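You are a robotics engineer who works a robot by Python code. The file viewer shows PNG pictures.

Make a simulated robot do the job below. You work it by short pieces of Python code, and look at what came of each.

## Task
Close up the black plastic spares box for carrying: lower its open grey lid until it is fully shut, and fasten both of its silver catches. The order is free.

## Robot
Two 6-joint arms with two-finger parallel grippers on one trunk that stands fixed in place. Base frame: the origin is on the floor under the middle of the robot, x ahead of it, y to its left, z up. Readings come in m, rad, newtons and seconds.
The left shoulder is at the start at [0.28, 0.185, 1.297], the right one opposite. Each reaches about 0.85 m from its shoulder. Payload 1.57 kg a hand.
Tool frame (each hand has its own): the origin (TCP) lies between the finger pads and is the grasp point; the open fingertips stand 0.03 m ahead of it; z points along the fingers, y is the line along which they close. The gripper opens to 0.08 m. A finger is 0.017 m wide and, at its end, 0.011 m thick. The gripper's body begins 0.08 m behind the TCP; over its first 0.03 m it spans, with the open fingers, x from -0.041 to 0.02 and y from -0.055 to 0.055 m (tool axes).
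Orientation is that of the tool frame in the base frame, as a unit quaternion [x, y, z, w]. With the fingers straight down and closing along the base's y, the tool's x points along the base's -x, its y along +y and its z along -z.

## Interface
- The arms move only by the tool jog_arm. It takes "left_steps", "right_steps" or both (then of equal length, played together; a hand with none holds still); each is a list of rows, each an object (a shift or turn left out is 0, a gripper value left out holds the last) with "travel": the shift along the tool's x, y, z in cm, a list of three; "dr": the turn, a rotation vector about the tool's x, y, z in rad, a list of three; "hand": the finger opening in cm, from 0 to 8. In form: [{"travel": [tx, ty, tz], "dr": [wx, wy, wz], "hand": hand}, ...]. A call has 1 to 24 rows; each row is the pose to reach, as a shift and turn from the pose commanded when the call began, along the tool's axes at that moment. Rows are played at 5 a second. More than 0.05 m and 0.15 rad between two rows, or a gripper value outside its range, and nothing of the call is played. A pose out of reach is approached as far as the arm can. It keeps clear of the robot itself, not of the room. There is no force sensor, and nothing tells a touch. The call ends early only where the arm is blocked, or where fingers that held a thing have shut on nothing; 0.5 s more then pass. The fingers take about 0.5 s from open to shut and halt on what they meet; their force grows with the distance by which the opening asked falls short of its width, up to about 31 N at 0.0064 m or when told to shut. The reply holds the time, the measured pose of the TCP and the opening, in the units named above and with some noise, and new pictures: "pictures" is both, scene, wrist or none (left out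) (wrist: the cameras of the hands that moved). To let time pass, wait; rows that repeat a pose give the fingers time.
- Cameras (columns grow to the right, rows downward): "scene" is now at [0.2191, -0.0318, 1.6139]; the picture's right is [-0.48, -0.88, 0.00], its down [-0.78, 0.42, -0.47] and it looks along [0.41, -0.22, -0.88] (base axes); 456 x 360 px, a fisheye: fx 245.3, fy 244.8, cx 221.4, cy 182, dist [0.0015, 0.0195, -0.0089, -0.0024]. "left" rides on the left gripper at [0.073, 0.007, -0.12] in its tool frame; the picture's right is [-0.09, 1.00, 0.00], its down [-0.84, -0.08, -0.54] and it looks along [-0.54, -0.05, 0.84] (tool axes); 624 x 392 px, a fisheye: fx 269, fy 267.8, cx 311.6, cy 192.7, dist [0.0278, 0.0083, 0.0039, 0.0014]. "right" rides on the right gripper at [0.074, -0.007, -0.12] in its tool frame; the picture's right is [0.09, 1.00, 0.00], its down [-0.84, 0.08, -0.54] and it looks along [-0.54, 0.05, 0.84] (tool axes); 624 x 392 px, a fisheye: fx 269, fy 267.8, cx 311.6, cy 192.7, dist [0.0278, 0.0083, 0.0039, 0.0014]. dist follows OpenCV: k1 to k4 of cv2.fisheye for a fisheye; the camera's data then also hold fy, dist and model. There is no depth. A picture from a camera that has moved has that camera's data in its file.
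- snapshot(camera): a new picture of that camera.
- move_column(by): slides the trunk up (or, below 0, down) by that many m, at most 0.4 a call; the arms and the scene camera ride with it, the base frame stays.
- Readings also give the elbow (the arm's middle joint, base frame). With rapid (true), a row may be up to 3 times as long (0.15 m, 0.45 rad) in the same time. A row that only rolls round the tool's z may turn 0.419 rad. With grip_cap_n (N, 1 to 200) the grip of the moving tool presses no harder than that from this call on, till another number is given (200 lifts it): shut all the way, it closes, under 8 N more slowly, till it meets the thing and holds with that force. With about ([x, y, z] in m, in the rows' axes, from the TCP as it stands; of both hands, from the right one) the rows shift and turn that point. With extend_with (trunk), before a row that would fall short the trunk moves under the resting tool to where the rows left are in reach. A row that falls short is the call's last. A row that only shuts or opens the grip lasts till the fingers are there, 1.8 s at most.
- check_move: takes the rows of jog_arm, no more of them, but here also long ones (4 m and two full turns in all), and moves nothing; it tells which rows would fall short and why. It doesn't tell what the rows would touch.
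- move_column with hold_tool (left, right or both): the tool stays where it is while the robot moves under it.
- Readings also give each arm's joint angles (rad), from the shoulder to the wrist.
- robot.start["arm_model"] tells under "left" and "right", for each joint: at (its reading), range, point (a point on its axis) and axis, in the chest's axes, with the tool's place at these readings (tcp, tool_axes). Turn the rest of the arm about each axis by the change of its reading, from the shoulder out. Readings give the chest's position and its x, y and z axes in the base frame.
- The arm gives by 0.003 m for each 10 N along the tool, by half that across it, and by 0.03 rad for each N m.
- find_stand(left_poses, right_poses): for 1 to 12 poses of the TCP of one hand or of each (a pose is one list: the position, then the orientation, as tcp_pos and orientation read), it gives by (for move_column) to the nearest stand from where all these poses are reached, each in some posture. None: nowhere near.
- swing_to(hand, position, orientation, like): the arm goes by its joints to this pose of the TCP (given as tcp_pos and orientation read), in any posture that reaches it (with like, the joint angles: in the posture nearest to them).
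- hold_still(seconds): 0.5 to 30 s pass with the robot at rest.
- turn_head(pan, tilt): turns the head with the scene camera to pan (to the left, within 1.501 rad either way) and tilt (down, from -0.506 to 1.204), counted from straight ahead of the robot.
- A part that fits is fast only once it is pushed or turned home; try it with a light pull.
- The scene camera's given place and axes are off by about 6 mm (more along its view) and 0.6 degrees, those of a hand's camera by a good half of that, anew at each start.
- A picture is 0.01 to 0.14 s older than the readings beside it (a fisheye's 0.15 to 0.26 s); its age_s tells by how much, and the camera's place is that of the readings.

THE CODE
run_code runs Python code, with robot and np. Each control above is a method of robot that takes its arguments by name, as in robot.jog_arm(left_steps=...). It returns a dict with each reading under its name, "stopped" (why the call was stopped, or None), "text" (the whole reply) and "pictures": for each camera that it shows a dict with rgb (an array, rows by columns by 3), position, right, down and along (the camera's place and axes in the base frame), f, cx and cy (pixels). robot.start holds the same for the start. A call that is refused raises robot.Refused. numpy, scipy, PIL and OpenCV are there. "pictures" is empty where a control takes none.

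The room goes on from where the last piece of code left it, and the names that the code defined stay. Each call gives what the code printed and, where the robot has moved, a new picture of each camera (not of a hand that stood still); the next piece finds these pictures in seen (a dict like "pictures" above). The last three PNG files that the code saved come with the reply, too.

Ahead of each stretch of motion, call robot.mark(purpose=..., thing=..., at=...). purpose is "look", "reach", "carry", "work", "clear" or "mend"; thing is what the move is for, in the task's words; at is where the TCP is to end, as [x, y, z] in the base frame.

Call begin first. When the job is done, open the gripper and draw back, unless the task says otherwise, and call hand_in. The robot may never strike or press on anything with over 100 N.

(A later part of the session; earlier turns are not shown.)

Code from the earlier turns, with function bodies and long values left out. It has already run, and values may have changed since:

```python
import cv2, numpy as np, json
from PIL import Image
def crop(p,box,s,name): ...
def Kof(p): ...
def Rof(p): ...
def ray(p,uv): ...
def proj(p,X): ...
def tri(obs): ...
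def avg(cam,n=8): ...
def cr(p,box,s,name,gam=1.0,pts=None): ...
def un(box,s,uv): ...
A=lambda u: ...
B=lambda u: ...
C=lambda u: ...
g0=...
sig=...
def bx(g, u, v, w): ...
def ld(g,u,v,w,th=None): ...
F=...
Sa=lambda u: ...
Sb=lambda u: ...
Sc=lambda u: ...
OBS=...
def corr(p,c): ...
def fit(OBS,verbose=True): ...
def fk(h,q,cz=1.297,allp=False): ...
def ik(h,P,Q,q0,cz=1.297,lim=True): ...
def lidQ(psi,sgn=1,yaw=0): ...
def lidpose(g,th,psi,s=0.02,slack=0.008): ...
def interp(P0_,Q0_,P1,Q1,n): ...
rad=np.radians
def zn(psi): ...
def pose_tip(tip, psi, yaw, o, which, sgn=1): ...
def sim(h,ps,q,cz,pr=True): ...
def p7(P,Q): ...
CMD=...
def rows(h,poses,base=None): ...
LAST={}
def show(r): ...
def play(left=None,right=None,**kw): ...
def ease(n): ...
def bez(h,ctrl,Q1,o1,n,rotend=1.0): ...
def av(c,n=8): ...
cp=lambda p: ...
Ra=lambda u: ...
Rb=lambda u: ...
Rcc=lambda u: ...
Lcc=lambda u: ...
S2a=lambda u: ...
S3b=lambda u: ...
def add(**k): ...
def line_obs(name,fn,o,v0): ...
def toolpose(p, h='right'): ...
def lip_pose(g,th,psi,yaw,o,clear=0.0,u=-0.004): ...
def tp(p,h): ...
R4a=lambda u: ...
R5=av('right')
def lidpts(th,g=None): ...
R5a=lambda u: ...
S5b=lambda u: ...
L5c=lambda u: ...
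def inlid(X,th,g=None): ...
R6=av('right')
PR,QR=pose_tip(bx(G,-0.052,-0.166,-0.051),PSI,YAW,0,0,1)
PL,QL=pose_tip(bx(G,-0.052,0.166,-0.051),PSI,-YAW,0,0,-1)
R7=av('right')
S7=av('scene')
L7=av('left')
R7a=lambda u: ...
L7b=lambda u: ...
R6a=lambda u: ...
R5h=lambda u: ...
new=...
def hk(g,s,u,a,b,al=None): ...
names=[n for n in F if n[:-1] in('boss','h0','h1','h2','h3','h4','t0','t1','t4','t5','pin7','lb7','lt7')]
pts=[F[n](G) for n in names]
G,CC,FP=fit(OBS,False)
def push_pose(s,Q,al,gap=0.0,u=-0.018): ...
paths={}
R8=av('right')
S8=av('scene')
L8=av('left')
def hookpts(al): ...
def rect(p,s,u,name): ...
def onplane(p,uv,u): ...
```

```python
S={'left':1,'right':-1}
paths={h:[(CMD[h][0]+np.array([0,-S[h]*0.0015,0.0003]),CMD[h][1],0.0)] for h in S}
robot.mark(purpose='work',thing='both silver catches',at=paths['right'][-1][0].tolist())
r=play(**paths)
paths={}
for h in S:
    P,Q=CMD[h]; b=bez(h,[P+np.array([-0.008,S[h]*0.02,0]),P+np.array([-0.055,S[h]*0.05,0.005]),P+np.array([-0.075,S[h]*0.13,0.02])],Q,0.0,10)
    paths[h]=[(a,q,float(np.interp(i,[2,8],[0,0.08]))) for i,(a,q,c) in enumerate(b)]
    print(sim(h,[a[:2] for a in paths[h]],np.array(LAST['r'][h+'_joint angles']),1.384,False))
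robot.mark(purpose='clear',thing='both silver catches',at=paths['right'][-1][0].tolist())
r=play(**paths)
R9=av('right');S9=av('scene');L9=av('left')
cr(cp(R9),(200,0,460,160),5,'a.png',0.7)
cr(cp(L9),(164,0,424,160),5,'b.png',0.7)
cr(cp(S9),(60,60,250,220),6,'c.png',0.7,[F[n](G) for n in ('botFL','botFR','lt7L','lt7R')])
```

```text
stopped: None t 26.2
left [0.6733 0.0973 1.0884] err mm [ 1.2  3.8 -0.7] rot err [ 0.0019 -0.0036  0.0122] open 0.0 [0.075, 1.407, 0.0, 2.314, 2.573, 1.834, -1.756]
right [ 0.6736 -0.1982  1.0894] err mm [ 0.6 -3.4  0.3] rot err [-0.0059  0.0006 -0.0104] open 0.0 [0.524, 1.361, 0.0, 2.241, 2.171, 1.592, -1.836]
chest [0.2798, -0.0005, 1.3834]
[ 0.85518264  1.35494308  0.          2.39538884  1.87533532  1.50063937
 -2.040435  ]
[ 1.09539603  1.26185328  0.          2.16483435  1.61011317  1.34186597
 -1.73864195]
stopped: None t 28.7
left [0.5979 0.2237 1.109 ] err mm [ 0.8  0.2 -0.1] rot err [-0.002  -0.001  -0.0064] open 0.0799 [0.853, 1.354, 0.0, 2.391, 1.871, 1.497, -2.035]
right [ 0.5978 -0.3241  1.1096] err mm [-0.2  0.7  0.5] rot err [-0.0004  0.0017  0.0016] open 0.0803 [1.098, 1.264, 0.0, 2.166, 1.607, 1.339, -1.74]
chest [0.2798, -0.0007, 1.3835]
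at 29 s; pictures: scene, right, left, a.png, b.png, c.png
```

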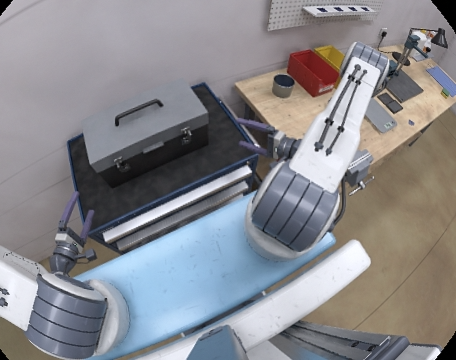

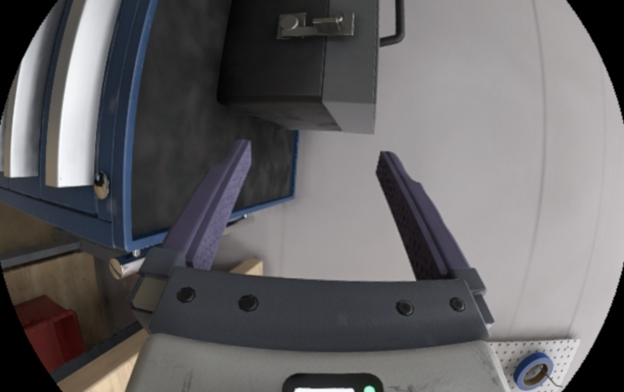

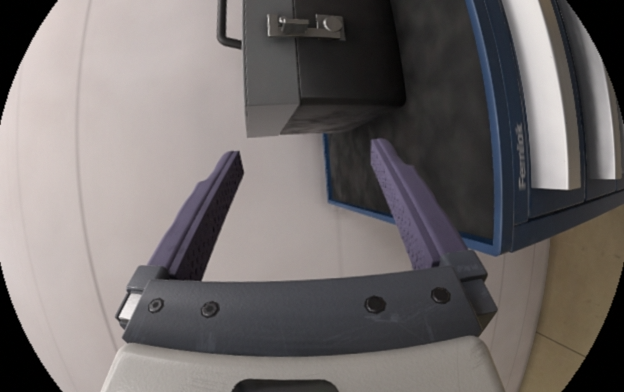

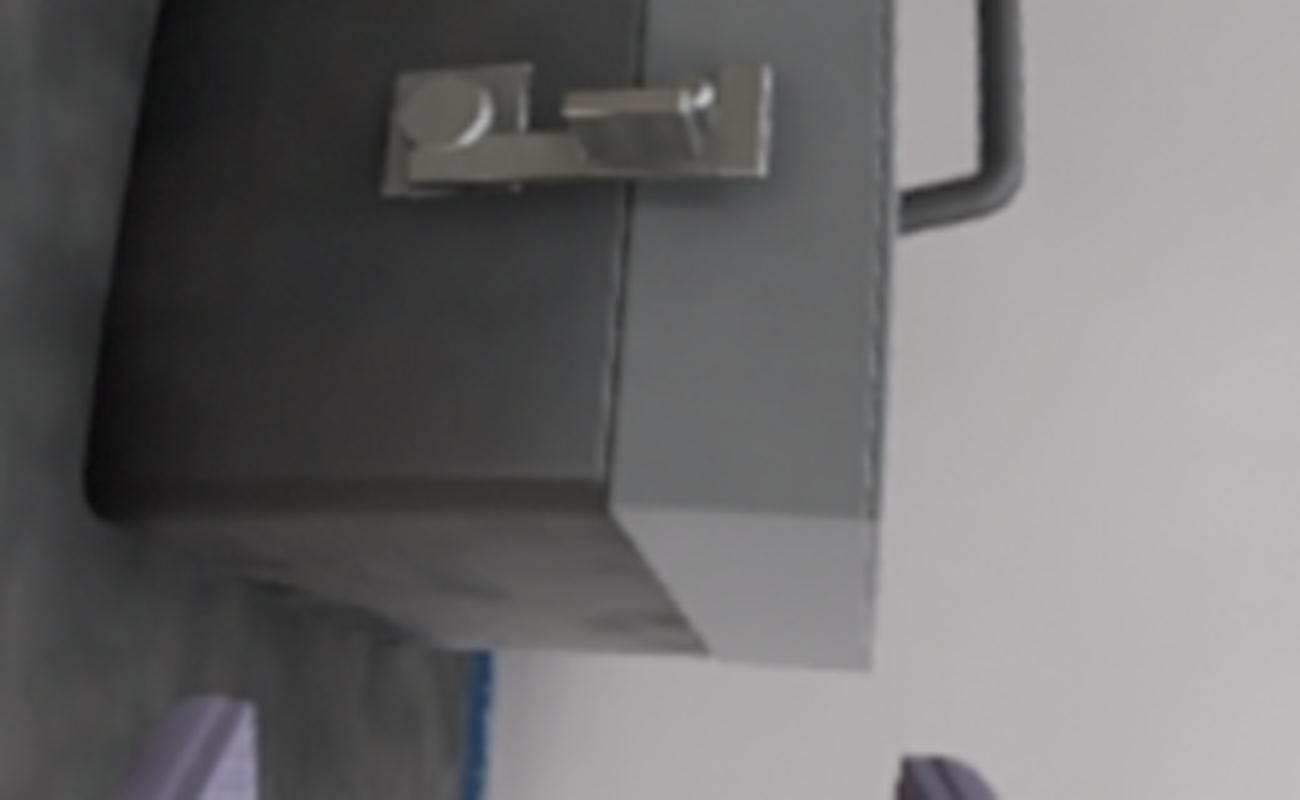

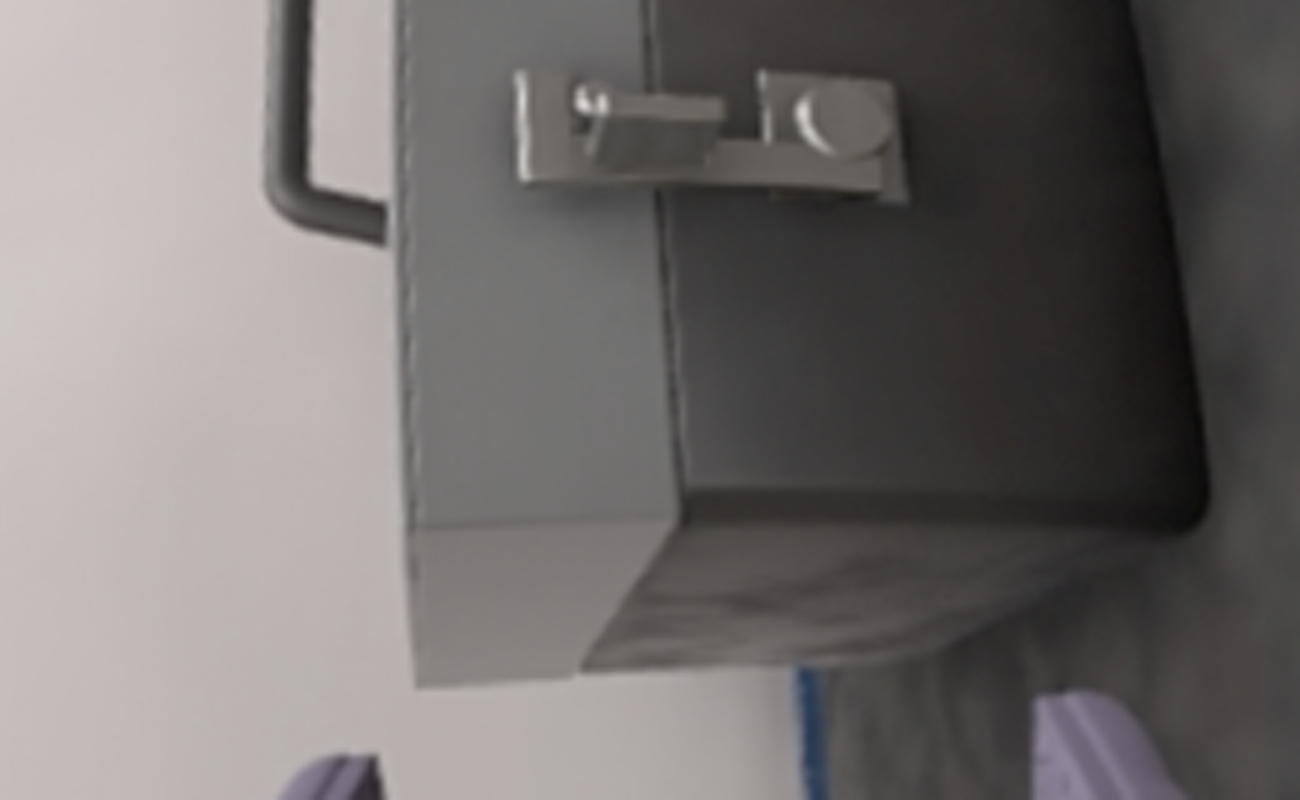

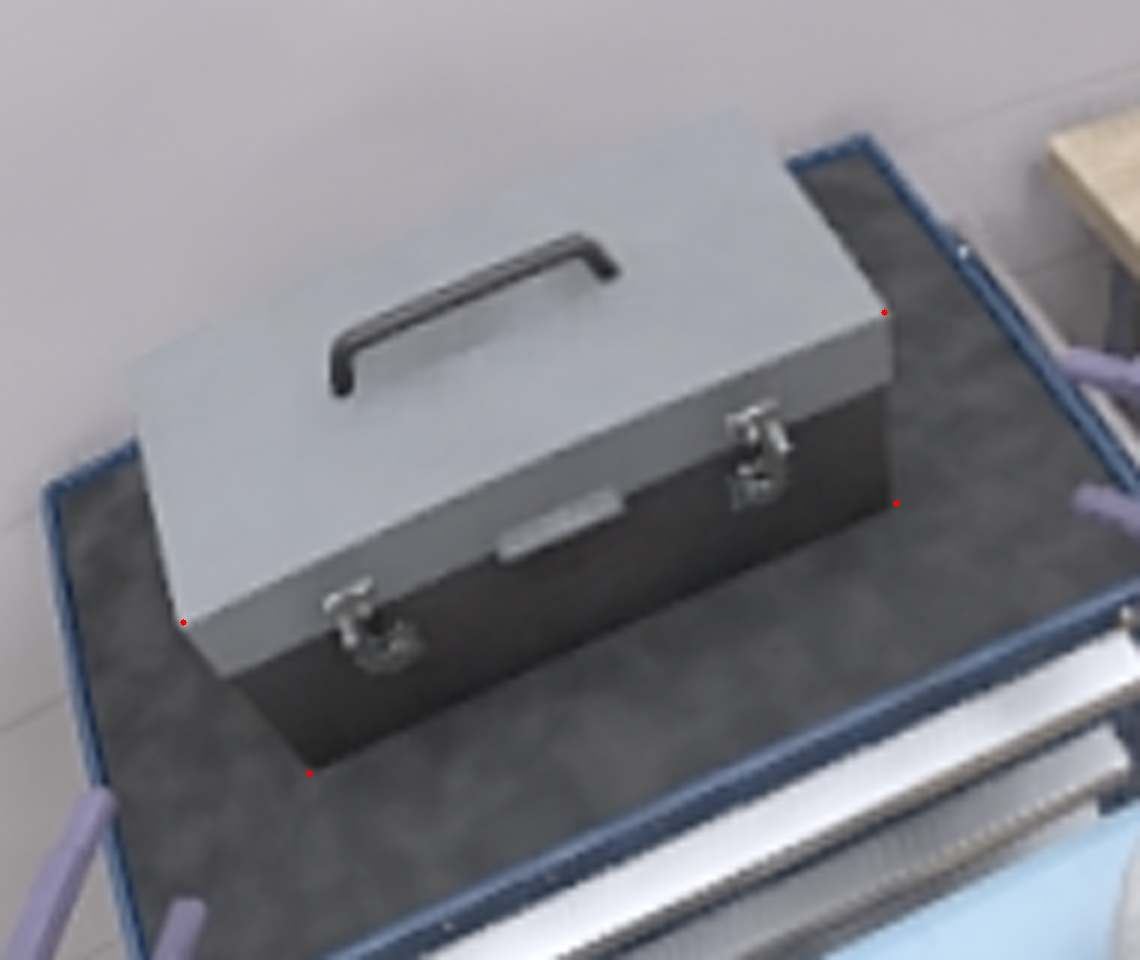

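Request:
hand_in()

```text
Handed in.
```

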